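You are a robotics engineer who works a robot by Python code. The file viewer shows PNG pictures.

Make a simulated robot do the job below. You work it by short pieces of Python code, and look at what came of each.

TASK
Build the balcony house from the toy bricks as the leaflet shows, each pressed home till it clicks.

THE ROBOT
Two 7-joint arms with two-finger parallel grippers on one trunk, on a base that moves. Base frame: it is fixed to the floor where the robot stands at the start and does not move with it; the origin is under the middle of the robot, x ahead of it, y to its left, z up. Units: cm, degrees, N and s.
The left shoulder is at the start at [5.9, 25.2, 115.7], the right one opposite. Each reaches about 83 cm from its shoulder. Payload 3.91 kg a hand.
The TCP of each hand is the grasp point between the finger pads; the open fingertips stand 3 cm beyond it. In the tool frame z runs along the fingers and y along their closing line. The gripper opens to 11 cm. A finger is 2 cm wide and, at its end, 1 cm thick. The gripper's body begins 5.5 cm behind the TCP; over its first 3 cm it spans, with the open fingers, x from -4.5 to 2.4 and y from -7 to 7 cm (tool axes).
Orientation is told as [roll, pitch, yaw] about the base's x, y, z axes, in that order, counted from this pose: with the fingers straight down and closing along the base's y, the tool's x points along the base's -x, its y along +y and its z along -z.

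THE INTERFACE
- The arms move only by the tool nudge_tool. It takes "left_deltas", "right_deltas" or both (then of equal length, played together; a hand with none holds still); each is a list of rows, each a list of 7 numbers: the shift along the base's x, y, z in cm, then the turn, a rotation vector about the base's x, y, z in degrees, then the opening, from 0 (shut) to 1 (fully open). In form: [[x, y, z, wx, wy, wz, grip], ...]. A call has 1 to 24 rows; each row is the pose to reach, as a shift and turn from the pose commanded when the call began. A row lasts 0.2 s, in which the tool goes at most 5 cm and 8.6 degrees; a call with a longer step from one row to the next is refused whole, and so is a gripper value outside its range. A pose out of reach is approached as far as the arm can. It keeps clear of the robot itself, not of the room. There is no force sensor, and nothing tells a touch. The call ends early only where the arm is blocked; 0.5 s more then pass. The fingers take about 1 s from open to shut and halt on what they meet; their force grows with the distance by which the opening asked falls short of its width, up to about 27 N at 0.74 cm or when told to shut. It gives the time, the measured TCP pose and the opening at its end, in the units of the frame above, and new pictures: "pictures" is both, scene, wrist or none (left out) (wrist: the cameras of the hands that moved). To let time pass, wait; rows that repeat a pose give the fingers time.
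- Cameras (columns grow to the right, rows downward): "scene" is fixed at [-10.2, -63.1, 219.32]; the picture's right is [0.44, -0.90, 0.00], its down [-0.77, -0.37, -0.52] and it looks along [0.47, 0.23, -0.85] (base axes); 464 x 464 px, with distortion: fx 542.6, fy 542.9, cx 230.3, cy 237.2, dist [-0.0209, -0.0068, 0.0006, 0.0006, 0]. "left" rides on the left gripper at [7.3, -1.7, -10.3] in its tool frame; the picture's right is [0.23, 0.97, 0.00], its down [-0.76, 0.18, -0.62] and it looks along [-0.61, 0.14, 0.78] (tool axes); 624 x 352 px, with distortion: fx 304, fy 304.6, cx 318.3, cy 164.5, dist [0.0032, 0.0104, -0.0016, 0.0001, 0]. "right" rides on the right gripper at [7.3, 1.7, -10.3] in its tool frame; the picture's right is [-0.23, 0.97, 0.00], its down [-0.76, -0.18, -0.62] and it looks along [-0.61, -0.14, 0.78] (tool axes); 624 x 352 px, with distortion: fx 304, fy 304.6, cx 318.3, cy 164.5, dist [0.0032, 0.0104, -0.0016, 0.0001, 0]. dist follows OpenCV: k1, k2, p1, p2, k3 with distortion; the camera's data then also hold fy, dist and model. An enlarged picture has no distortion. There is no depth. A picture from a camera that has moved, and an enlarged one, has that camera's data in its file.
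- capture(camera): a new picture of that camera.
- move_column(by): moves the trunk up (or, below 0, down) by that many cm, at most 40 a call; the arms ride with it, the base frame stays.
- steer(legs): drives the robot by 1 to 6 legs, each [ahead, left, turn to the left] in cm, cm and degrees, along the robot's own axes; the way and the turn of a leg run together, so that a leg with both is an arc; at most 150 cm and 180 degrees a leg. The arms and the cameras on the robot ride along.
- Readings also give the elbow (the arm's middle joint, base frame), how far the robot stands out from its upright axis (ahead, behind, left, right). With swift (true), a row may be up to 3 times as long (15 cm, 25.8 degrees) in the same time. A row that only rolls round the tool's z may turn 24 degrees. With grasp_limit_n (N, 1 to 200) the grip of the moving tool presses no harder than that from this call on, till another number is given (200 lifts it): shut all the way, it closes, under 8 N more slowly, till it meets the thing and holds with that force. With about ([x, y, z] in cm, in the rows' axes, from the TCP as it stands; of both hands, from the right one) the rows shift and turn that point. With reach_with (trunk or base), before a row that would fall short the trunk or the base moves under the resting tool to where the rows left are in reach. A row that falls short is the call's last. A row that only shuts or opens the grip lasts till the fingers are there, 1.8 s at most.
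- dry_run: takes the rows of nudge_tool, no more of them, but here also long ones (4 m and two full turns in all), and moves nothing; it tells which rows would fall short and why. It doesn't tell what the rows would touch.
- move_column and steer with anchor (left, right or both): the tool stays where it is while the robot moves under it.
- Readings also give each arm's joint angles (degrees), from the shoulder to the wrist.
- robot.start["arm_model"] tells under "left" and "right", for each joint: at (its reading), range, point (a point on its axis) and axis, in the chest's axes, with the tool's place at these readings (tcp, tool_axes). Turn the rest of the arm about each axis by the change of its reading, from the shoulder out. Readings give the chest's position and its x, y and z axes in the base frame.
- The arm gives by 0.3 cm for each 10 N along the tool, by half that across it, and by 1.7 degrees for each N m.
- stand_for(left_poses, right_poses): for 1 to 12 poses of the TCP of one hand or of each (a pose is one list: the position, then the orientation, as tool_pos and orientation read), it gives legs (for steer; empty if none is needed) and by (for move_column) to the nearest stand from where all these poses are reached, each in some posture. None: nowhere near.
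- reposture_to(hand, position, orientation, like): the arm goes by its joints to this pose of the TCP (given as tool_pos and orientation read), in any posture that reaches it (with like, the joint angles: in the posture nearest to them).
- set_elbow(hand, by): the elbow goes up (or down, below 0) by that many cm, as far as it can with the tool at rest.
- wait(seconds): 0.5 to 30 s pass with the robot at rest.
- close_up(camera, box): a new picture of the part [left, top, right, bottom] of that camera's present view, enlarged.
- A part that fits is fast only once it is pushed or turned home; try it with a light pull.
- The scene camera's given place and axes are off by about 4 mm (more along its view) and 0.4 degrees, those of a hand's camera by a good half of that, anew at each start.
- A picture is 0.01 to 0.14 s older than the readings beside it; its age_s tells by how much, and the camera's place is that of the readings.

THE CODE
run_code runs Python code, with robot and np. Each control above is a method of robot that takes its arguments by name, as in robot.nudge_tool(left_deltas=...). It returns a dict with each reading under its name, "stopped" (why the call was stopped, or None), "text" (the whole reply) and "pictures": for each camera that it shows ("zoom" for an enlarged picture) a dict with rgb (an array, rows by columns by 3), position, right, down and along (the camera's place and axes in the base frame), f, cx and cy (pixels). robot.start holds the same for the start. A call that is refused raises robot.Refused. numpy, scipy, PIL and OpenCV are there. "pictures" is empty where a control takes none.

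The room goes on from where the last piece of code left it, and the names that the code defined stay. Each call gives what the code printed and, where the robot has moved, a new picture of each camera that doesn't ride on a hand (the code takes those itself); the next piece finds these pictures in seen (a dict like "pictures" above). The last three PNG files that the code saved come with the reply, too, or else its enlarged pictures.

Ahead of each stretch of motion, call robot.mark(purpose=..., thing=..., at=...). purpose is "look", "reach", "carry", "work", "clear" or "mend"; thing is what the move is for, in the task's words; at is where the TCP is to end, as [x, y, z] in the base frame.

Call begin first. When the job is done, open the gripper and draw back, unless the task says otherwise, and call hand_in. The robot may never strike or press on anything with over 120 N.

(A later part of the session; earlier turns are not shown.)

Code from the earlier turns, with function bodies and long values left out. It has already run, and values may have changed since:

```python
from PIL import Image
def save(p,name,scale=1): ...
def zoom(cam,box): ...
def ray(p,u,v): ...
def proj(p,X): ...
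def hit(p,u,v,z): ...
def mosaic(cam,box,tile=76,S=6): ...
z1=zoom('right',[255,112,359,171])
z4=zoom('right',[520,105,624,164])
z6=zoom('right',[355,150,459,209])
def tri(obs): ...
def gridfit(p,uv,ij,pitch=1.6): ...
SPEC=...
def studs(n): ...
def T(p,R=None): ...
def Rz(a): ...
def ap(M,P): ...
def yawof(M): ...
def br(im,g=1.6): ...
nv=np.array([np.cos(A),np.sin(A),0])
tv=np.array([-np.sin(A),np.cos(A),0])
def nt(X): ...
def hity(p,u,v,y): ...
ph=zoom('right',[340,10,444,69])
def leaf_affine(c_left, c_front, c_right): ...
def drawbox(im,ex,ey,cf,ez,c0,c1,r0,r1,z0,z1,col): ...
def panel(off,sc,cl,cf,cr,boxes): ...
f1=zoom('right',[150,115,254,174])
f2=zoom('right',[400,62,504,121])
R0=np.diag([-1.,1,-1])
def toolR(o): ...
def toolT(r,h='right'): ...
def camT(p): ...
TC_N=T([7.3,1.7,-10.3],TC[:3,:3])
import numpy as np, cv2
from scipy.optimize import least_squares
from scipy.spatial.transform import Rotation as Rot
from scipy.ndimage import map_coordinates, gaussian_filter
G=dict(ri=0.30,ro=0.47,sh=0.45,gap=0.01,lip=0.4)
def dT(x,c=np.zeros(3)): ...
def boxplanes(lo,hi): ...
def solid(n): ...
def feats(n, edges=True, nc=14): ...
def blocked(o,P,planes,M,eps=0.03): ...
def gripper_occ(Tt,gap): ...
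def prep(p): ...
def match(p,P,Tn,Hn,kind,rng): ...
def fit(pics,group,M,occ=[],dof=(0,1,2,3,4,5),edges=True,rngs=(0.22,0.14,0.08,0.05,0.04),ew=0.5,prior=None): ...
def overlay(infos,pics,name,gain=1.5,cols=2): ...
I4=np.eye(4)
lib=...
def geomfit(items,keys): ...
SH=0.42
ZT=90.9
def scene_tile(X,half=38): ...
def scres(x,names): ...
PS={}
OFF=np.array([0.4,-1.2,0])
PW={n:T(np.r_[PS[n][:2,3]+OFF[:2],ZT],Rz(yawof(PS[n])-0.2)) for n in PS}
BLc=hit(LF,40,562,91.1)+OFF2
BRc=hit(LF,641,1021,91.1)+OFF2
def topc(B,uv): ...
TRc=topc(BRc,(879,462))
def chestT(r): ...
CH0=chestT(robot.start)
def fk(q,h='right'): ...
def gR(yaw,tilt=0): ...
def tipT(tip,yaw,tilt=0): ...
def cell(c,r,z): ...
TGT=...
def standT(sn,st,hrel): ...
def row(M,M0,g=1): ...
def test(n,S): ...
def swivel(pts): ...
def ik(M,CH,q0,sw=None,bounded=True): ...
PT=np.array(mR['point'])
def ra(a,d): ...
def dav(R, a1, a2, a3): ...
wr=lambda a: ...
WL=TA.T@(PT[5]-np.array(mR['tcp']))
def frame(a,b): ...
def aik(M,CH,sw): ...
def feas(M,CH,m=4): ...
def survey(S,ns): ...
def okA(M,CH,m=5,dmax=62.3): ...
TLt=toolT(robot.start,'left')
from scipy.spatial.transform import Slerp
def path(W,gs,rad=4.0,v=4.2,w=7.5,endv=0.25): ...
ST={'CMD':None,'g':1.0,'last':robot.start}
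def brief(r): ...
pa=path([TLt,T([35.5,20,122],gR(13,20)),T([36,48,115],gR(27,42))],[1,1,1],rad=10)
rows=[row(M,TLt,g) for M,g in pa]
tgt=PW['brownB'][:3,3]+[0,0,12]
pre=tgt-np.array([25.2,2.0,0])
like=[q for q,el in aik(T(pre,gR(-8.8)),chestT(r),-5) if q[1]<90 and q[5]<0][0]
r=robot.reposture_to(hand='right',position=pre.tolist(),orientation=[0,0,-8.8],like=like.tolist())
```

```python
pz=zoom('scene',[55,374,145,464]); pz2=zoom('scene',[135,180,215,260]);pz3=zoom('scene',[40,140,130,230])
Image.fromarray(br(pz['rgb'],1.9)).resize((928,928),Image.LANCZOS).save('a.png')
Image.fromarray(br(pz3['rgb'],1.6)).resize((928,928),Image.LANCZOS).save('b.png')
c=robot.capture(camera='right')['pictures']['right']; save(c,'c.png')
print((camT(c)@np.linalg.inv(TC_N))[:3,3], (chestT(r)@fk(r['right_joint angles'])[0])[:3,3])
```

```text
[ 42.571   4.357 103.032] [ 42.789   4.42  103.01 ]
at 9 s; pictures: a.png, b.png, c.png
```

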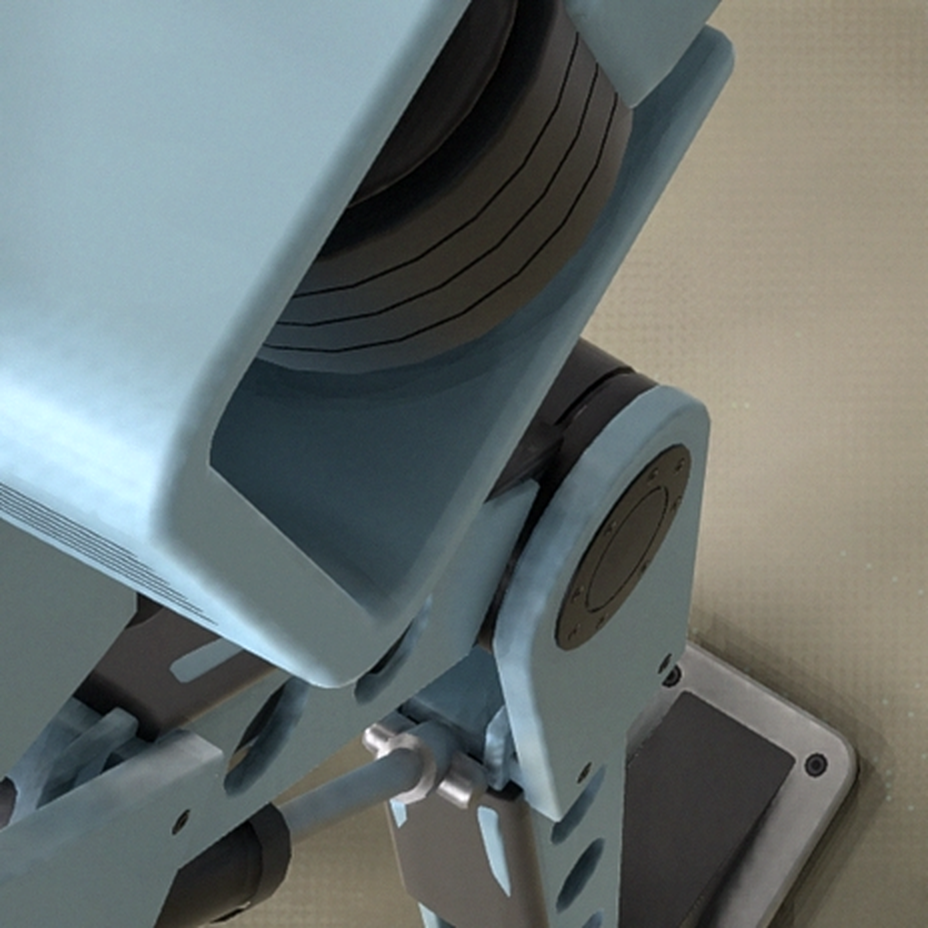

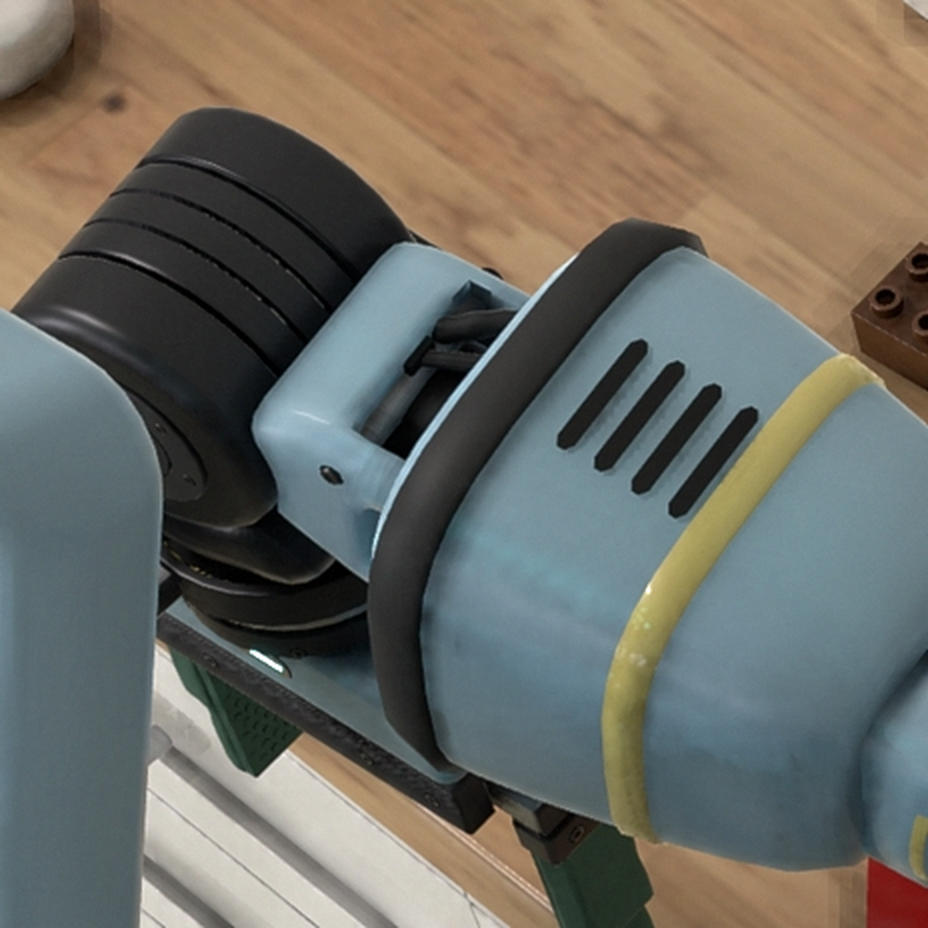

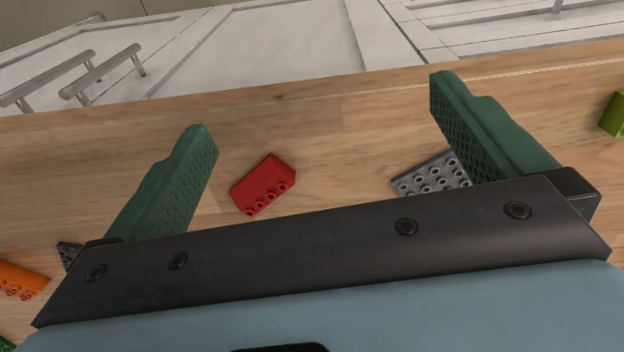

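```python
for y in (-13,-15,-17): print('knee front',hity(pz,705/2,420/2,y),'centre',hity(pz,622/2,548/2,y))
HE=np.eye(4)   # correction of the right camera in its own frame
def fixp(p):
    C=camT(p)@HE; q=dict(p); q['raw']=camT(p); q.update(position=C[:3,3],right=C[:3,0],down=C[:3,1],along=C[:3,2]); return q
def cap(): return fixp(robot.capture(camera='right')['pictures']['right'])
def tiles(c,P,mag=None,maxn=6,pad=10):
    uv=proj(c,P); lo=np.maximum(uv.min(0)-pad,[0,0]); hi=np.minimum(uv.max(0)+pad,[624,262])
    if (hi-lo<8).any(): return []
    if mag is None: mag=float(np.clip(min(624/(hi[0]-lo[0]),350/(hi[1]-lo[1])),3,6))
    while True:
        w,h=624/mag,350/mag; nx=int(np.ceil((hi[0]-lo[0]-w)/(w*.85)-1e-6))+1; ny=int(np.ceil((hi[1]-lo[1]-h)/(h*.8)-1e-6))+1
        nx=max(nx,1);ny=max(ny,1)
        if nx*ny<=maxn: break
        mag*=.92
    out=[]
    for y in (np.linspace(lo[1],hi[1]-h,ny) if ny>1 else [(lo[1]+hi[1]-h)/2]):
        for x in (np.linspace(lo[0],hi[0]-w,nx) if nx>1 else [(lo[0]+hi[0]-w)/2]):
            x=np.clip(x,0,624-w);y=np.clip(y,0,352-h); out.append(fixp(zoom('right',[x,y,x+w,y+h])))
    return out
def corners(n,M):
    nx,ny,h,k=SPEC[n]; return ap(M,[[sx*nx*.8,sy*ny*.8,z] for sx in(-1,1) for sy in(-1,1) for z in (0,h+SH)])
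def toolfrom(c): return c['raw']@np.linalg.inv(TC_N)
def coarse(pics,group,M,occ,R=0.8,step=0.1,axes=(0,1),cen=None):
    # grid search over a shift, by hole contrast
    Pi=[];Po=[]
    for n,L in group:
        s=ap(M@L,studs(n))
        v=np.ones(len(s),bool)
        for n2,L2 in group: v&=~blocked(pics[0]['position'],s,solid(n2),M@L2)
        for pl,Mo in occ: v&=~blocked(pics[0]['position'],s,pl,Mo,0)
        Pi+=list(s[v])
    if not Pi: return M,0
    Pi=np.array(Pi); a=np.arange(8)*np.pi/4; e=np.c_[np.cos(a),np.sin(a),0*a]@M[:3,:3].T
    In=(Pi[:,None]+.18*e).reshape(-1,3); Ou=(Pi[:,None]+.38*e).reshape(-1,3); best=(-9,None)
    ims=[np.log(prep(p).mean(0)) for p in pics]; g=np.arange(-R,R+1e-6,step)
    E=np.eye(3) if cen is None else cen
    for dx in g:
        for dy in g:
            d=dx*E[axes[0]]+dy*E[axes[1]]; sc=[]
            for p,im in zip(pics,ims):
                u=proj(p,In+d);v=proj(p,Ou+d); H,W=im.shape
                ok=(v[:,0]>1)&(v[:,0]<W-2)&(v[:,1]>1)&(v[:,1]<H-2)
                if ok.any(): sc.append(np.clip(map_coordinates(im,v[ok].T[::-1],order=1)-map_coordinates(im,u[ok].T[::-1],order=1,mode='nearest'),-.4,.4))
            if sc:
                sc=np.concatenate(sc); s=sc.sum()/(len(sc)+4)
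                if s>best[0]: best=(s,d)
    return T(best[1])@M,round(float(best[0]),2)
DB=[]
def eul(M): return Rot.from_matrix(M[:3,:3]).as_euler('xyz',True)
def see_part(n,c=None,name='a.png',log=True,gap=None):
    c=c or cap(); Tt=toolfrom(c); occ=gripper_occ(Tt,gap or ST['last']['right_finger_gap'])
    pics=tiles(c,corners(n,PW[n]),pad=14,maxn=4)
    M,s=coarse(pics,[(n,I4)],PW[n],occ,R=.7)
    M6,info6=fit(pics,[(n,I4)],M,occ,rngs=(.15,.1,.06,.05))
    M3,info=fit(pics,[(n,I4)],M,occ,dof=(0,1,5),rngs=(.15,.1,.08))
    print(n,'score',s,'| flat: d',M3[:3,3]-PW[n][:3,3],'dyaw %.2f'%wr(yawof(M3)-yawof(PW[n])),info['rms'],'| free: d',M6[:3,3]-PW[n][:3,3],eul(M6),info6['n'],info6['rms'])
    if log: DB.append((n,info6))
    if name: overlay([info6],pics,name)
    return M3,M6
ST['last']=r
c=cap(); see_part('slopeB',c); see_part('greyB',c,'b.png')
for n,pz_ in [('orangeB',z1),('dark',z6),('slopeB',z4)]:
    pz_=fixp(pz_); M,s=coarse([pz_],[(n,I4)],PW[n],[],R=.5); M6,i6=fit([pz_],[(n,I4)],M,gripper_occ(toolfrom(pz_),11),rngs=(.15,.1,.08)); DB.append((n,i6)); print(n,M6[:3,3]-PW[n][:3,3],eul(M6),i6['rms'])
robot.mark(purpose='reach',thing='brown 2x2 brick (step 2)',at=(PW['brownB'][:3,3]+[0,0,3.7]).tolist())
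r=robot.steer(legs=[[24.5,2.0,0]]); print(r['text']); ST['last']=r
```

```text
knee front [ 12.783 -13.     37.576] centre [  8.147 -13.     38.573]
knee front [ 11.865 -15.     44.831] centre [  7.415 -15.     45.788]
knee front [ 10.948 -17.     52.087] centre [  6.682 -17.     53.004]
slopeB score 0.34 | flat: d [-0.109 -0.161  0.   ] dyaw -0.13 0.24 | free: d [-0.147 -0.151  0.051] [ -0.36   -0.275 -67.359] 146 0.12
greyB score 0.32 | flat: d [-0.037 -0.122  0.   ] dyaw -0.01 0.29 | free: d [-0.106 -0.137  0.102] [  0.614  -0.186 -74.231] 80 0.27
orangeB [-0.03  -0.058 -0.05 ] [-0.462 -0.276 29.414] 0.21
dark [ 0.015 -0.102  0.047] [-0.614 -0.163 51.533] 0.25
slopeB [ 0.199  0.019 -0.132] [  0.002  -0.022 -67.051] 0.16
time: 11.8
left_tool_pos: [59.4, 50.21, 114.87]
left_orientation: [0.3, -41.8, 26.9]
left_finger_gap: 11.02
left_joint angles: [136.8, 101.2, -78.5, 138.1, -105.4, 95.4, -122.2]
left_elbow: [25.79, 60.36, 115.17]
right_tool_pos: [66.4, 6.33, 103.0]
right_orientation: [0.1, 0.0, -8.6]
right_finger_gap: 11.02
right_joint angles: [114.9, 6.2, -79.7, 95.2, 91.1, -100.2, 97.9]
right_elbow: [63.39, -23.89, 116.25]
trunk travel left (down, up): [-42.0, 9.5]
robot x, y, heading: [23.66, 2.03, -0.0]
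stands out: [48.0, 28.3, 65.3, 32.1]
chest position: [27.63, 1.85, 116.61]
chest axes: [[0.9086, 0.0031, -0.4176], [-0.0034, 1.0, 0.0], [0.4176, 0.0014, 0.9086]]
at 12 s; pictures: scene, a.png, b.png
```

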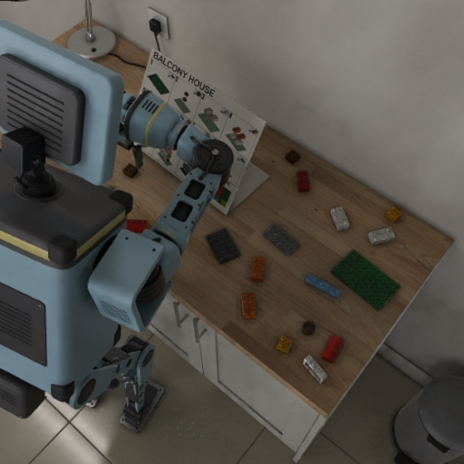

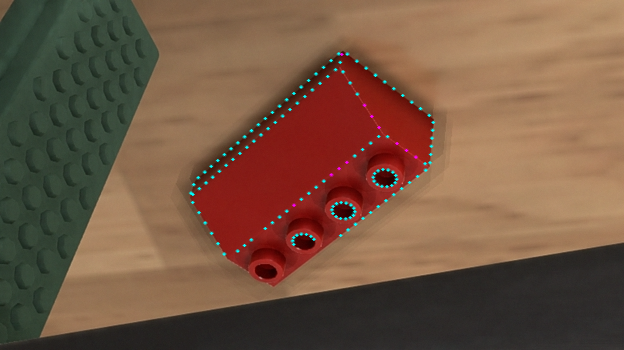

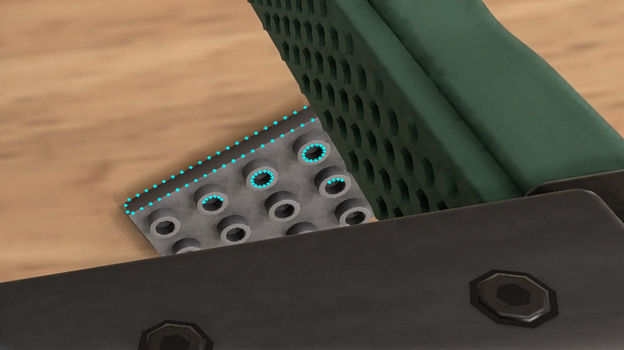

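```python
lib=lib.replace("boxplanes([-4.5,-7,-9],[2.5,7,-5.3])","boxplanes([-4.5,-7,-9],[2.42,7,-5.5])"); exec(lib)
c=cap(); M3,M6=see_part('brownB',c)
print(toolfrom(c)[:3,3],eul(toolfrom(c)@T([0,0,0],R0)))
TIPS=[]
for pz_,uv in [(f1,(322,47)),(f1,(418,225)),(f2,(177,71)),(f2,(182,301))]:
    TIPS.append(camT(pz_)[:3,:3].T@ray(pz_,*uv))
def calib(verbose=True):
    global HE,ZT
    names=sorted({n for n,_ in DB}); obs=[]
    for n,info in DB:
        p_=info['obs'][0][0]; Mc=np.linalg.inv(camT(p_))@info['M']; obs.append((n,p_['raw'],Mc,info['sd']))
    def world(x,n):
        s=PS[n][:2,3]-[60,-35]; a=np.radians(x[9]); s=(1+x[10]/100)*np.array([[np.cos(a),-np.sin(a)],[np.sin(a),np.cos(a)]])@s
        s=s+[60,-35]+x[7:9]+np.array([[x[11],x[12]],[x[12],-x[11]]])@s/100
        return T([*s,x[6]],Rz(yawof(PS[n])+x[9]))
    def res(x):
        H=dT(x[:6]); out=[x[:3]/.2,x[3:6]/.25,x[11:13]/.3]
        C=TC_N@H; tp=[]
        for d in TIPS:
            d=C[:3,:3]@d; tp.append(C[:3,3]+d*(3-C[2,3])/d[2])
        tp=np.array(tp); out.append([tp[:,0].mean()/.04,tp[:,1].mean()/.03,((tp[2:,1].mean()-tp[:2,1].mean())-11.02)/.12])
        for n,raw,Mc,sd in obs:
            W=raw@H@Mc; E=world(x,n); top=[0,0,SPEC[n][2]]; dist=np.linalg.norm(Mc[:3,3])
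            out.append((ap(W,top)[0]-ap(E,top)[0])/np.sqrt(.07**2+(2*sd[:3])**2+(.002*dist)**2))
            out.append(np.degrees(Rot.from_matrix(W[:3,:3]@E[:3,:3].T).as_rotvec())/np.sqrt(np.array([.15,.15,.25])**2+(2*sd[3:])**2))
        return np.concatenate(out)
    r_=least_squares(res,np.r_[np.zeros(6),90.9,.4,-1.2,0,0,0,0],loss='soft_l1')
    x=r_.x; HE=dT(x[:6]); ZT=x[6]
    sd=np.sqrt(np.diag(np.linalg.inv(r_.jac.T@r_.jac)))
    if verbose: print('cam in tool',(TC_N@HE)[:3,3],'rot(tool)',TC_N[:3,:3]@x[3:6],'ZT %.3f'%ZT,'scene',x[7:],'chi',np.sqrt(np.mean(r_.fun**2)).round(2),'\nsd',sd)
    for n in PS:
        if n not in MOVED: PW[n]=world(x,n)
MOVED=set(); calib()
c=cap(); M3,M6=see_part('brownB',c,log=False,name=None)
```

```text
brownB score 0.36 | flat: d [ 0.07  -0.204  0.   ] dyaw 0.04 0.73 | free: d [ 0.15  -0.253 -0.133] [-0.704 -0.754 -8.927] 133 0.36
[ 66.42    6.422 103.008] [ 0.092  0.072 -8.465]
cam in tool [  7.305   1.804 -10.277] rot(tool) [-0.247  0.348 -0.021] ZT 90.730 scene [ 0.182 -1.082 -0.237  0.054  0.18  -0.115] chi 0.83 
sd [0.045 0.053 0.128 0.145 0.122 0.132 0.131 0.134 0.125 0.154 0.374 0.309 0.257]
brownB score 0.36 | flat: d [ 0.081 -0.027  0.   ] dyaw 0.07 0.64 | free: d [ 0.117 -0.052 -0.06 ] [-0.452 -0.385 -8.886] 133 0.39
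at 12 s; pictures: a.png
```

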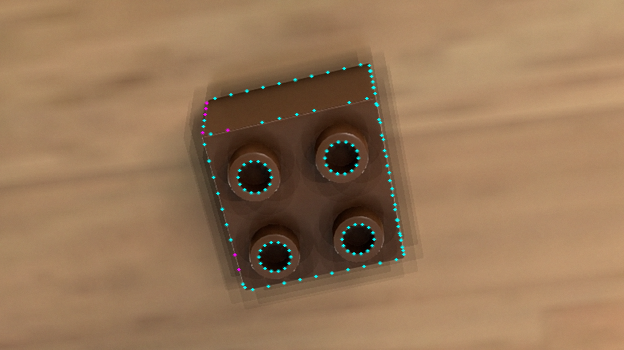

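```python
geomfit([('brownB',[o[0] for o in DB[-1][1]['obs']],DB[-1][1]['M'],[])],['ri','sh','gap'])
UP=np.array([0,0,1.])
def shift(M,d): return T(np.array(d,float))@M
def sync():
    r=ST['last']; A_=toolT(r); B_=toolfrom(cap())
    ST['CMD']=T((A_[:3,3]+B_[:3,3])/2,Rot.from_matrix([A_[:3,:3],B_[:3,:3]]).mean().as_matrix())
def play(pa,check=True,**kw):
    if check and len(pa)<=24:
        t=robot.dry_run(right_deltas=[row(M,ST['CMD'],g) for M,g in pa])['text']
        if 'every row' not in t: print('DRY RUN:',t); raise RuntimeError('not in reach')
    elif check:
        idx=np.unique(np.linspace(0,len(pa)-1,24).round().astype(int))
        t=robot.dry_run(right_deltas=[row(pa[i][0],ST['CMD'],pa[i][1]) for i in idx])['text']
        if 'every row' not in t: print('DRY RUN:',t); raise RuntimeError('not in reach')
    for i in range(0,len(pa),24):
        ch=pa[i:i+24]; r=robot.nudge_tool(right_deltas=[row(M,ST['CMD'],g) for M,g in ch],**kw)
        ST['CMD']=ch[-1][0]; ST['g']=ch[-1][1]; brief(r)
        d=np.array(r['right_tool_pos'])-ST['CMD'][:3,3]; print('   tcp-cmd',d,'rows',len(ch))
        if r['stopped']: print(r['text']); raise RuntimeError('stopped')
    return r
def go(W,gs=None,check=True,**k):
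    gs=[ST['g']]*len(W) if gs is None else gs
    return play(path([ST['CMD']]+W,[ST['g']]+list(gs),**k),check)
def grip(g,**kw): return play([(ST['CMD'],g)],check=False,**kw)
sync()
n='brownB'; Gp=tipT([*M3[:2,3],ZT+0.75],yawof(M3)); print(Gp[:3,3])
robot.mark(purpose='reach',thing='brown 2x2 brick (step 2)',at=Gp[:3,3].tolist())
go([shift(Gp,[0,0,3]),Gp],[.5,.46],rad=2,v=2.2)
c=cap(); M3b,M6b=see_part(n,c,gap=ST['last']['right_finger_gap']); print('in tool',(np.linalg.inv(toolfrom(c))@M6b)[:3,3]); save(c,'b.png',2)
```

```text
{'ri': np.float64(0.29650709999249314), 'sh': np.float64(0.42530508777255194), 'gap': np.float64(0.03042675176979215)} 0.2233752497823329
brownB [67.991  6.138 90.924] [-0.454 -0.346 -8.884]
[67.92   6.356 94.48 ]
t 13.8 stop None | tcp [67.88, 6.39, 94.4] [-0.1, 0.1, -8.8] gap 5.11 q [107, 7, -85, 93, 83, -94, 95] elbow [62.86, -23.85, 111.54] chest [27.71, 1.95, 116.67]
   tcp-cmd [-0.04   0.034 -0.08 ] rows 7
brownB score 0.02 | flat: d [ 0.539 -0.977  0.   ] dyaw 0.17 9 | free: d [ 0.555 -0.983 -0.021] [-0.123  0.048 -8.696] 0 9
in tool [-0.705 -0.803  3.762]
at 14 s; pictures: scene, a.png, b.png
```

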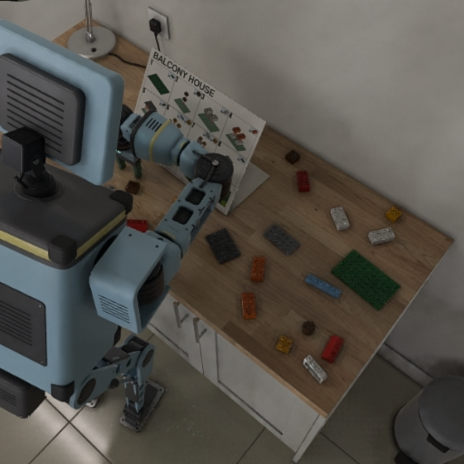

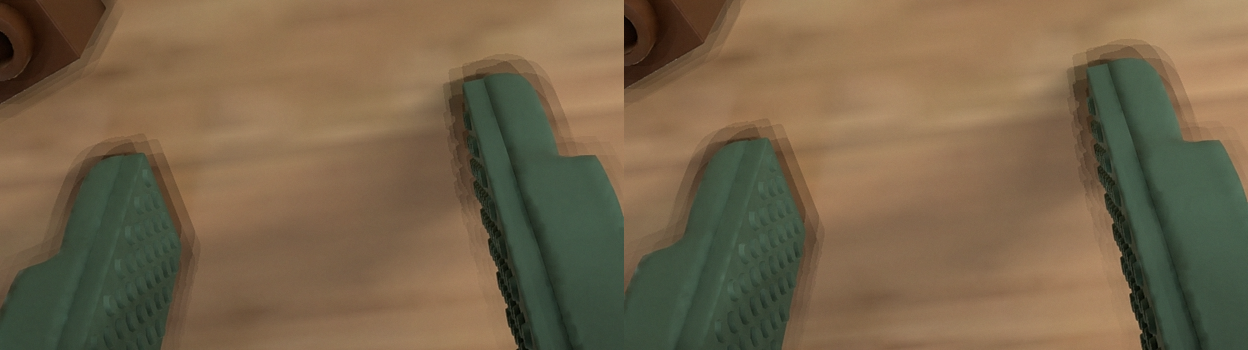

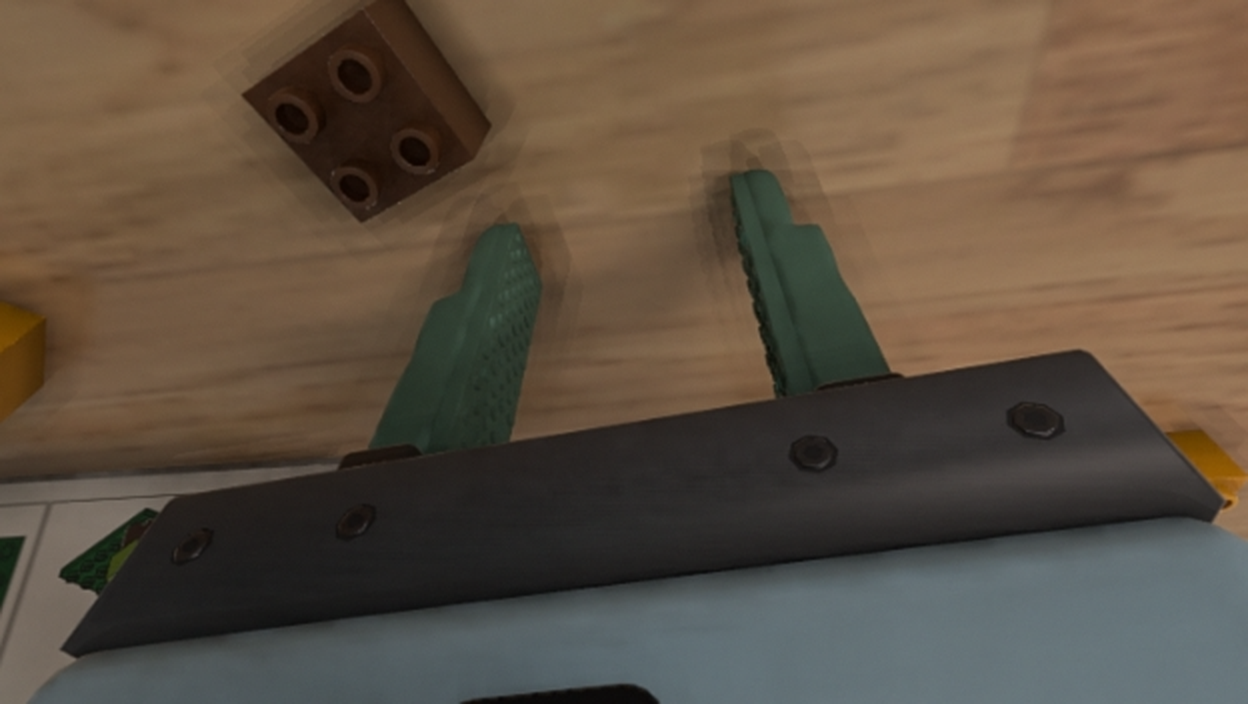

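```python
print(ST['last']['text'])
C0=T([66.41,6.376,103.004],gR(-8.53))
for M,g in path([C0,shift(Gp,[0,0,3]),Gp],[1,.5,.46],rad=2,v=2.2): print(np.array(row(M,C0,g)))
pz=zoom('scene',[95,140,171,216]); Image.fromarray(br(pz['rgb'],1.6)).resize((928,928),Image.LANCZOS).save('a.png')
for uv in [(353/2,75/2),(294/2,116/2),(415/2,150/2),(353/2,188/2)]: print(hit(c,*uv,ZT+2.34))
```

```text
time: 13.8
left_tool_pos: [59.5, 50.16, 114.8]
left_orientation: [0.3, -41.7, 26.9]
left_finger_gap: 11.02
left_joint angles: [136.8, 101.2, -78.5, 138.1, -105.4, 95.4, -122.2]
left_elbow: [26.03, 60.31, 115.1]
right_tool_pos: [67.88, 6.39, 94.4]
right_orientation: [-0.1, 0.1, -8.8]
right_finger_gap: 5.11
right_joint angles: [107.1, 6.7, -85.4, 93.2, 82.7, -94.2, 95.0]
right_elbow: [62.86, -23.85, 111.54]
right joints allow a turn about the tool's z of: [80.0, -260.0]
trunk travel left (down, up): [-42.0, 9.5]
robot x, y, heading: [23.68, 2.03, -0.0]
stands out: [49.0, 28.3, 65.3, 32.2]
chest position: [27.71, 1.95, 116.67]
chest axes: [[0.9084, 0.0031, -0.4181], [-0.0034, 1.0, 0.0], [0.4181, 0.0014, 0.9084]]
[ 0.172 -0.002 -0.628  0.     0.    -0.03   0.943]
[ 0.505 -0.007 -1.847  0.     0.    -0.087  0.833]
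[ 0.995 -0.013 -3.641  0.     0.    -0.171  0.67 ]
[ 1.367 -0.018 -5.462  0.     0.    -0.256  0.507]
[ 1.502 -0.02  -7.036  0.     0.    -0.26   0.48 ]
[ 1.51  -0.02  -8.059  0.     0.    -0.26   0.466]
[ 1.51  -0.02  -8.524  0.     0.    -0.26   0.46 ]
[61.977  3.186 93.07 ]
[62.171  1.652 93.07 ]
[63.607  3.413 93.07 ]
[63.812  1.749 93.07 ]
at 14 s; pictures: a.png
```

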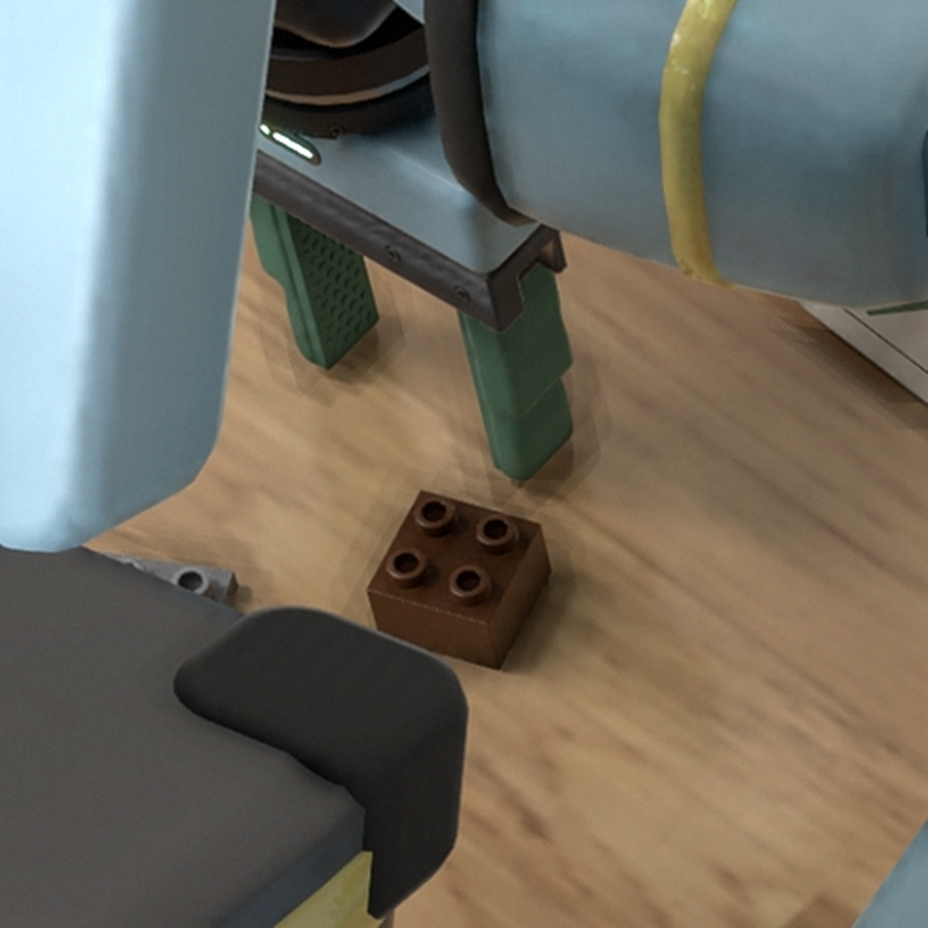

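```python
MOVED.add('brownB'); DB.pop()
PW['brownB']=T([62.89,2.5,ZT],Rz(7.3))
c=cap(); M3,M6=see_part('brownB',c,log=False); PW['brownB']=M3
Gp=tipT([*M3[:2,3],ZT+0.75],yawof(M3)); print(Gp[:3,3],yawof(M3))
robot.mark(purpose='mend',thing='brown 2x2 brick (step 2), shifted',at=Gp[:3,3].tolist())
go([shift(ST['CMD'],[0,0,4.2]),shift(Gp,[0,0,3.6])],[.5,.5],rad=1.5,v=2.2)
c=cap(); M3,M6=see_part('brownB',c,log=False); print('in tool',(np.linalg.inv(toolfrom(c))@M6)[:3,3]); save(c,'b.png')
```

```text
brownB score 0.38 | flat: d [ 0.044 -0.009  0.   ] dyaw -0.60 0.62 | free: d [ 0.033 -0.027  0.002] [-0.551  0.369  6.603] 220 0.41
[62.934  2.491 94.48 ] 6.7022719748744
t 15.7 stop None | tcp [62.93, 2.39, 97.86] [0.1, -0.1, 6.6] gap 5.52 q [110, 14, -83, 109, 87, -97, 89] elbow [63.1, -28.39, 113.39] chest [27.87, 1.97, 116.59]
   tcp-cmd [-0.004 -0.101 -0.22 ] rows 7
brownB score 0.36 | flat: d [-0.086 -0.003  0.   ] dyaw -0.07 0.52 | free: d [-0.063 -0.021 -0.023] [-0.517 -0.296  6.509] 132 0.35
in tool [-0.053  0.121  7.287]
at 16 s; pictures: scene, a.png, b.png
```

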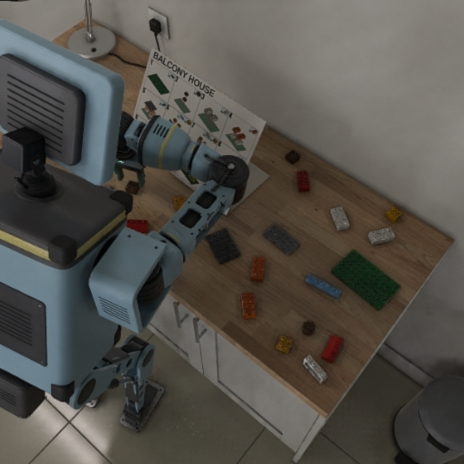

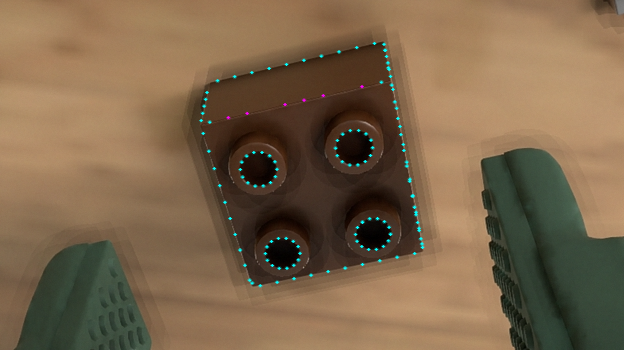

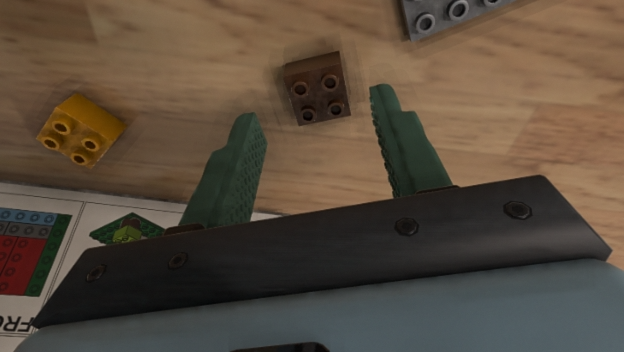

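```python
G.update(ri=0.295,sh=0.423); SH=0.423
Gp=tipT([*M3[:2,3],ZT+0.75],yawof(M3))
robot.mark(purpose='reach',thing='brown 2x2 brick (step 2)',at=Gp[:3,3].tolist())
go([Gp],v=1.8)
c=cap(); M3,M6=see_part('brownB',c,log=False); X=np.linalg.inv(toolfrom(c))@M6; print('in tool',X[:3,3])
if np.abs(X[:2,3]).max()<0.4 and 3.5<X[2,3]<4.1:
    grip(0)
    c=cap(); M3,M6=see_part('brownB',c,'b.png',log=False); X=np.linalg.inv(toolfrom(c))@M6; print('in tool',X[:3,3],eul(T([0,0,0],R0)@X))
```

```text
t 17.0 stop None | tcp [62.85, 2.43, 94.33] [0.1, -0.1, 6.6] gap 5.52 q [106, 14, -86, 109, 83, -95, 88] elbow [62.47, -28.57, 111.13] chest [27.87, 1.97, 116.59]
   tcp-cmd [ 0.002 -0.058 -0.15 ] rows 5
brownB score 0.38 | flat: d [-0.112 -0.011  0.   ] dyaw -0.15 0.71 | free: d [-0.06  -0.036 -0.077] [-0.529 -0.064  6.451] 266 0.45
in tool [-0.113  0.051  3.686]
t 17.8 stop None | tcp [62.85, 2.44, 94.3] [0.1, -0.1, 6.6] gap 3.11 q [106, 14, -86, 109, 83, -95, 88] elbow [62.47, -28.57, 111.13] chest [27.87, 1.97, 116.59]
   tcp-cmd [ 0.002 -0.048 -0.18 ] rows 1
brownB score 0.38 | flat: d [-0.091 -0.131  0.   ] dyaw -0.16 0.58 | free: d [-0.066 -0.142 -0.027] [-0.235 -0.188  6.485] 204 0.51
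in tool [-0.094 -0.061  3.605] [-0.345 -0.168  0.026]
at 18 s; pictures: scene, a.png, b.png
```

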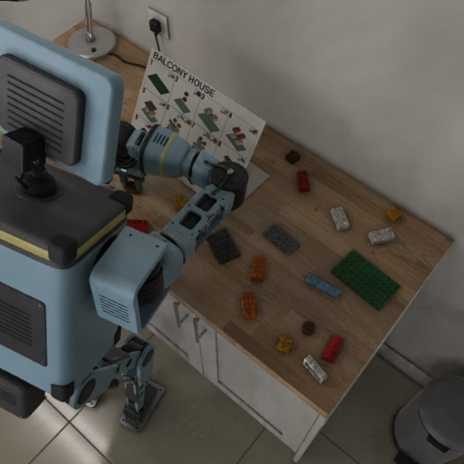

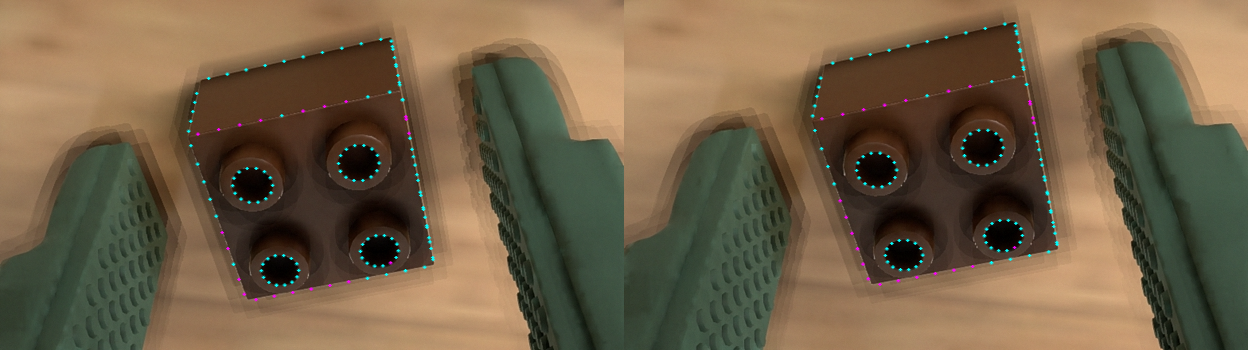

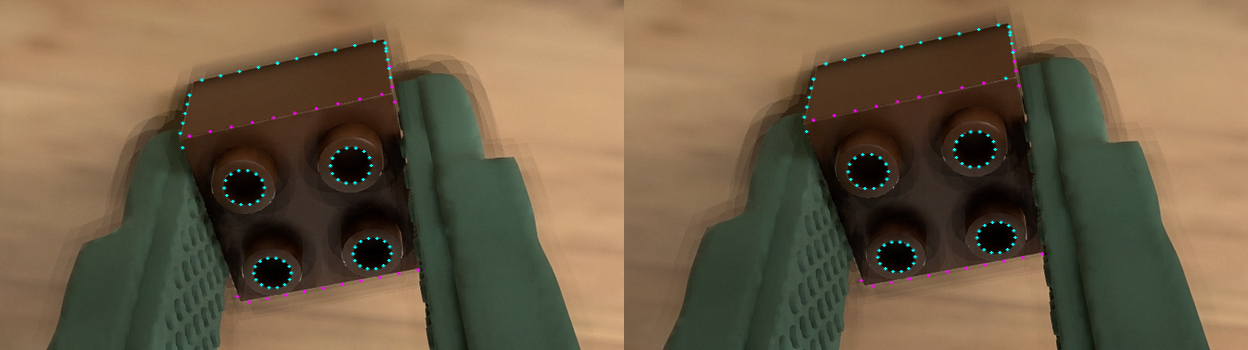

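```python
c=cap(); Tt=toolfrom(c); occ=gripper_occ(Tt,3.15)
pics=tiles(c,corners('brownB',M6),mag=6,pad=5,maxn=4)
geomfit([('brownB',pics,M6,occ)],['ri','sh','gap'])
geomfit([('brownB',pics,M6,occ)],['ri','sh'])
for e_ in (True,False):
    M,info=fit(pics,[('brownB',I4)],M6,occ,edges=e_,rngs=(.08,.05,.04)); X=np.linalg.inv(Tt)@M; print(e_,X[:3,3],eul(M),info['rms'],info['sd'])
overlay([info],pics,'a.png',gain=2.2)
print(Tt[:3,3],ZT)
```

```text
{'ri': np.float64(0.29688603512092865), 'sh': np.float64(0.42801493427339904), 'gap': np.float64(0.027899650633351716)} 0.5064175998257202
brownB [62.825  2.362 90.744] [0.007 0.109 6.59 ]
{'ri': np.float64(0.3073493772011201), 'sh': np.float64(0.46886301780753487)} 0.8074678398913568
brownB [62.892  2.353 90.643] [-0.107 -0.257  6.504]
True [-0.086 -0.042  3.579] [ 0.129 -0.355  6.69 ] 0.8 [0.01  0.002 0.017 0.216 0.143 0.117]
False [-0.08  -0.017  3.529] [ 0.521 -0.824  6.919] 0.79 [0.014 0.003 0.021 0.295 0.275 0.139]
[62.766  2.392 94.309] 90.7304638612836
at 18 s; pictures: a.png
```

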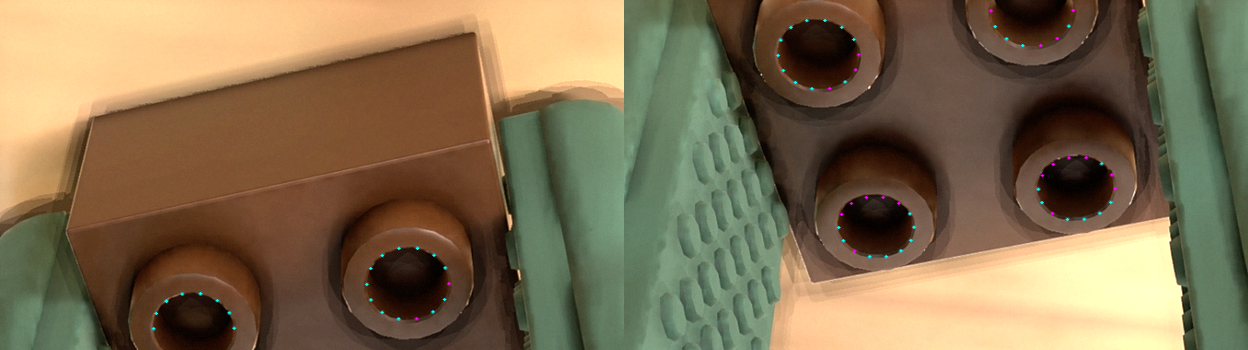

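```python
G.update(ri=0.297,sh=0.43); SH=0.43
INH=np.linalg.inv(Tt)@M6
uu,vv=np.meshgrid(np.linspace(0,1,60),np.linspace(0,1,45)); LEAF=(BRc+uu[...,None]*(BLc-BRc)+vv[...,None]*(TRc-BRc)).reshape(-1,3)
def segd(P,a,b):
    d=b-a; s=np.clip((P-a)@d/(d@d),0,1); return np.linalg.norm(P-a-s[:,None]*d,axis=1),s
def boxd(P,M,lo,hi):
    Q=ap(np.linalg.inv(M),P); return np.linalg.norm(np.maximum(0,np.maximum(np.array(lo)-Q,Q-np.array(hi))),axis=1).min()
def clear(M,el,P=None,gap=5.5):
    P=LEAF if P is None else P
    W=ap(M,WL)[0]; L=np.linalg.norm(W-el); d,s=segd(P,W,el); rad=np.interp(s*L,[0,5,7,12,24,31],[5.6,5.6,6.6,6.3,5,6.5])
    return dict(fore=(d-rad).min().round(1),body=round(boxd(P,M,[-4.5,-6.3,-9],[2.5,6.3,-5.5]),1),upper=round(boxd(P,M,[-5,-6,-15],[5,6,-9]),1),
                cam=round(boxd(P,M,[2,-0.8,-14],[10,4.2,-8.3]),1),fing=round(boxd(P,M,[-1.2,-gap/2-1.7,-6],[1.2,gap/2+1.7,3]),1))
def postures(M,CH,sws=(-15,-5,5,15)):
    return [(sw,q,el) for sw in sws for q,el in aik(M,CH,sw) if q[1]<90 and q[5]<0]
for sn,st in [(39,-42),(39,-46),(40,-44)]:
  for tl in (4,10):
    for h in (0.75,5):
        M=tipT(PW['brownA'][:3,3]+[0,0,h],-22.6,tl); CH=standT(sn,st,14)@CH0
        print(sn,st,tl,h,'d %.1f'%np.linalg.norm(ap(M,WL)[0]-ap(CH,PT[1])[0]),[(sw,float(clear(M,el)['fore'])) for sw,q,el in postures(M,CH)])
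print(nt(PW['brownA'][:3,3]),nt(PW['yellowA'][:3,3]))
```

```text
39 -42 4 0.75 d 66.6 []
39 -42 4 5 d 66.6 []
39 -42 10 0.75 d 64.8 []
39 -42 10 5 d 64.8 []
39 -46 4 0.75 d 68.6 []
39 -46 4 5 d 68.6 []
39 -46 10 0.75 d 66.8 []
39 -46 10 5 d 66.8 []
40 -44 4 0.75 d 66.7 []
40 -44 4 5 d 66.7 []
40 -44 10 0.75 d 64.9 []
40 -44 10 5 d 64.9 []
[ 99.515 -11.346  90.73 ] [100.927 -45.625  90.73 ]
at 18 s; pictures: none, as the robot has not moved
```

```python
for sn in (39,41,43):
  for st in (-32,-36,-40,-44):
    for tl in (8,14,20):
        o=[]
        CH=standT(sn,st,14)@CH0
        for h in (0.75,5):
            M=tipT(PW['brownA'][:3,3]+[0,0,h],-22.6,tl); d=np.linalg.norm(ap(M,WL)[0]-ap(CH,PT[1])[0])
            o.append([float(clear(M,el)['fore']) for sw,q,el in postures(M,CH,(-20,0,20))])
        if d<63.3: print(sn,st,tl,'d %.1f'%d,o)
```

```text
39 -32 8 d 61.3 [[1.6, 1.4, 1.0], [0.5, 0.6, 0.6]]
39 -32 14 d 59.3 [[1.2, 1.2, 0.6], [0.4, 0.5, 0.4]]
39 -32 20 d 57.4 [[0.8, 0.6, 0.2], [-0.8, -0.8, -1.0]]
39 -36 8 d 62.8 [[1.3, 1.2, 0.9], [0.3, 0.4, 0.4]]
39 -36 14 d 60.8 [[1.1, 1.1, 0.6], [0.3, 0.4, 0.3]]
39 -36 20 d 59.0 [[0.8, 0.6, 0.3], [-0.8, -0.8, -1.0]]
39 -40 14 d 62.6 [[0.6, 0.6, 0.3], [-0.1, 0.0, -0.1]]
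39 -40 20 d 60.9 [[0.6, 0.5, 0.2], [-0.9, -0.9, -1.0]]
39 -44 20 d 62.9 [[0.2, 0.2, 0.2, 0.2, -0.1, -0.1], [-1.2, -1.2, -1.2, -1.2, -1.3, -1.3]]
41 -32 8 d 59.4 [[2.3, 2.1, 1.6], [1.3, 1.5, 1.4]]
41 -32 14 d 57.4 [[2.1, 1.9, 1.3], [0.9, 1.0, 0.9]]
41 -32 20 d 55.5 [[1.1, 0.9, 0.5], [-0.6, -0.6, -0.7]]
41 -36 8 d 60.9 [[2.2, 2.0, 1.6], [1.2, 1.4, 1.3]]
41 -36 14 d 59.0 [[2.0, 1.9, 1.4], [0.9, 1.0, 0.9]]
41 -36 20 d 57.2 [[1.1, 0.9, 0.6], [-0.6, -0.6, -0.7]]
41 -40 8 d 62.7 [[1.8, 1.7, 1.4], [0.8, 0.9, 0.9]]
41 -40 14 d 60.9 [[1.8, 1.7, 1.3], [0.8, 0.9, 0.8]]
41 -40 20 d 59.1 [[1.0, 0.9, 0.6], [-0.6, -0.6, -0.7]]
41 -44 14 d 62.9 [[1.1, 1.1, 1.1, 1.1, 0.8, 0.8], [0.4, 0.4, 0.4, 0.4, 0.4, 0.4]]
41 -44 20 d 61.2 [[0.8, 0.7, 0.5], [-0.7, -0.7, -0.8]]
43 -32 8 d 57.5 [[3.1, 3.0, 2.2], [2.2, 2.4, 2.3]]
43 -32 14 d 55.6 [[2.6, 2.3, 1.9], [1.2, 1.3, 1.2]]
43 -32 20 d 53.7 [[1.3, 1.1, 0.7], [-0.4, -0.4, -0.5]]
43 -36 8 d 59.1 [[3.1, 3.0, 2.3], [2.2, 2.4, 2.3]]
43 -36 14 d 57.2 [[2.6, 2.4, 2.0], [1.3, 1.3, 1.3]]
43 -36 20 d 55.4 [[1.3, 1.2, 0.8], [-0.3, -0.4, -0.5]]
43 -40 8 d 60.9 [[2.8, 2.7, 2.2], [2.0, 2.2, 2.1]]
43 -40 14 d 59.1 [[2.5, 2.3, 2.0], [1.2, 1.3, 1.2]]
43 -40 20 d 57.4 [[1.3, 1.1, 0.8], [-0.4, -0.4, -0.5]]
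43 -44 8 d 62.9 [[2.1, 2.1, 2.0, 2.0, 1.7, 1.7], [1.3, 1.3, 1.5, 1.5, 1.4, 1.4]]
43 -44 14 d 61.2 [[2.3, 2.2, 1.8], [1.1, 1.1, 1.0]]
43 -44 20 d 59.6 [[1.2, 1.1, 0.8], [-0.4, -0.5, -0.5]]
at 18 s; pictures: none, as the robot has not moved
```

```python
def hitn(p,u,v,n0):
    d=ray(p,u,v); o=np.array(p['position']); return o+d*(n0-o@nv)/(d@nv)
for n0 in (42.5,43.5): print('handle',nt(hitn(ph,242,275,n0)),nt(hitn(ph,155,90,n0)),'foot',nt(hitn(ph,152,232,n0+3.3)))
tgt=ap(PW['base'],cell(*TGT['brownB'][:3]))[0]
robot.mark(purpose='carry',thing='brown 2x2 brick (step 2)',at=(tgt+[0,0,3.6]).tolist())
go([shift(ST['CMD'],[-.5,-1,6.5])],v=3)
def step_to(sn,st,hrel):
    S=standT(sn,st,hrel); x,y,h=ST['last']['robot x, y, heading']; d=Rz(-h)@(S[:3,3]-[x,y,0]); leg=[float(d[0]),float(d[1]),float(wr(yawof(S)-h))]
    if abs(leg[2])<1: leg[2]=0.
    print('leg',leg); r=robot.steer(legs=[leg]); brief(r); print(r['robot x, y, heading'],'shoulder',nt(ap(chestT(r),PT[1])[0])); sync()
    if r['stopped']: print(r['text']); raise RuntimeError('stopped')
    return r
r=step_to(39.7,-35,14)
pz=zoom('scene',[130,320,230,420]); Image.fromarray(br(pz['rgb'],1.6)).save('a.png')
```

```text
handle [ 42.5   -21.537  86.782] [ 42.5   -21.618  71.528] foot [ 45.8   -21.602  73.742]
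handle [ 43.5   -20.933  83.884] [ 43.5   -21.019  67.536] foot [ 46.8   -21.117  70.642]
t 19.3 stop None | tcp [62.34, 1.26, 100.88] [0.1, -0.1, 6.6] gap 3.11 q [113, 15, -80, 111, 91, -99, 90] elbow [62.57, -29.26, 114.98] chest [27.83, 1.85, 116.38]
   tcp-cmd [-0.008 -0.228 -0.1  ] rows 5
leg [0.4734739871686955, -20.39464967496669, 0.0]
t 24.9 stop stopped in leg 1: the robot was blocked (the scanner: something stands in the base's way); the commanded pose is now the measured one | tcp [62.76, -10.62, 100.85] [0.1, -0.1, 6.5] gap 3.11 q [113, 15, -80, 111, 91, -99, 90] elbow [62.94, -41.05, 114.81] chest [28.21, -9.94, 116.43]
[24.37, -10.25, -0.3] shoulder [ 37.676 -26.819 115.587]
time: 24.9
left_tool_pos: [59.91, 38.2, 114.84]
left_orientation: [0.3, -41.7, 26.8]
left_finger_gap: 11.02
left_joint angles: [137.1, 101.1, -78.1, 138.0, -105.1, 95.7, -122.3]
left_elbow: [26.56, 48.1, 114.85]
right_tool_pos: [62.76, -10.62, 100.85]
right_orientation: [0.1, -0.1, 6.5]
right_finger_gap: 3.11
right_joint angles: [112.9, 15.3, -80.4, 111.3, 91.2, -99.0, 89.6]
right_elbow: [62.94, -41.05, 114.81]
trunk travel left (down, up): [-41.8, 9.6]
robot x, y, heading: [24.37, -10.25, -0.3]
stands out: [45.5, 28.3, 65.3, 37.0]
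chest position: [28.21, -9.94, 116.43]
chest axes: [[0.9069, 0.0016, -0.4213], [-0.0018, 1.0, 0.0], [0.4213, 0.0007, 0.9069]]
stopped in leg 1: the robot was blocked (the scanner: something stands in the base's way); the commanded pose is now the measured one
Traceback (most recent call last):
  File "code39", line 14, in <module>
    r=step_to(39.7,-35,14)
  File "code39", line 12, in step_to
    if r['stopped']: print(r['text']); raise RuntimeError('stopped')
                                       ^^^^^^^^^^^^^^^^^^^^^^^^^^^^^
RuntimeError: stopped
at 25 s; pictures: scene
```

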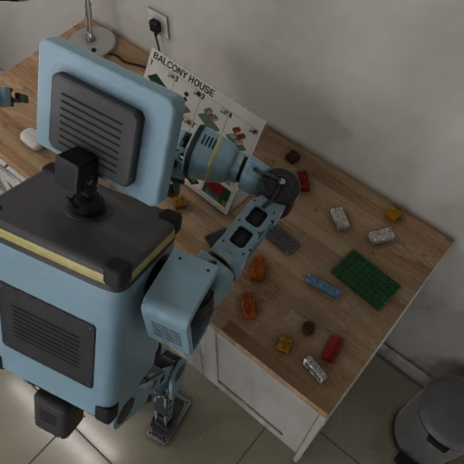

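```python
pz=zoom('scene',[120,330,240,450]); Image.fromarray(br(pz['rgb'],1.7)).resize((928,928),Image.LANCZOS).save('a.png')
# draw the cupboard plane n=46 and the knee estimate
im=np.array(Image.open('a.png'))
for n0,col in ((44,(255,0,0)),(47,(0,0,255))):
    for z in (0,45):
        a_,b_=proj(pz,[n0*nv-10*tv+z*UP-OFF,n0*nv-50*tv+z*UP-OFF])*2; cv2.line(im,tuple(a_.astype(int)),tuple(b_.astype(int)),col,1)
Image.fromarray(im).save('a.png')
```

```text
at 25 s; pictures: a.png
```

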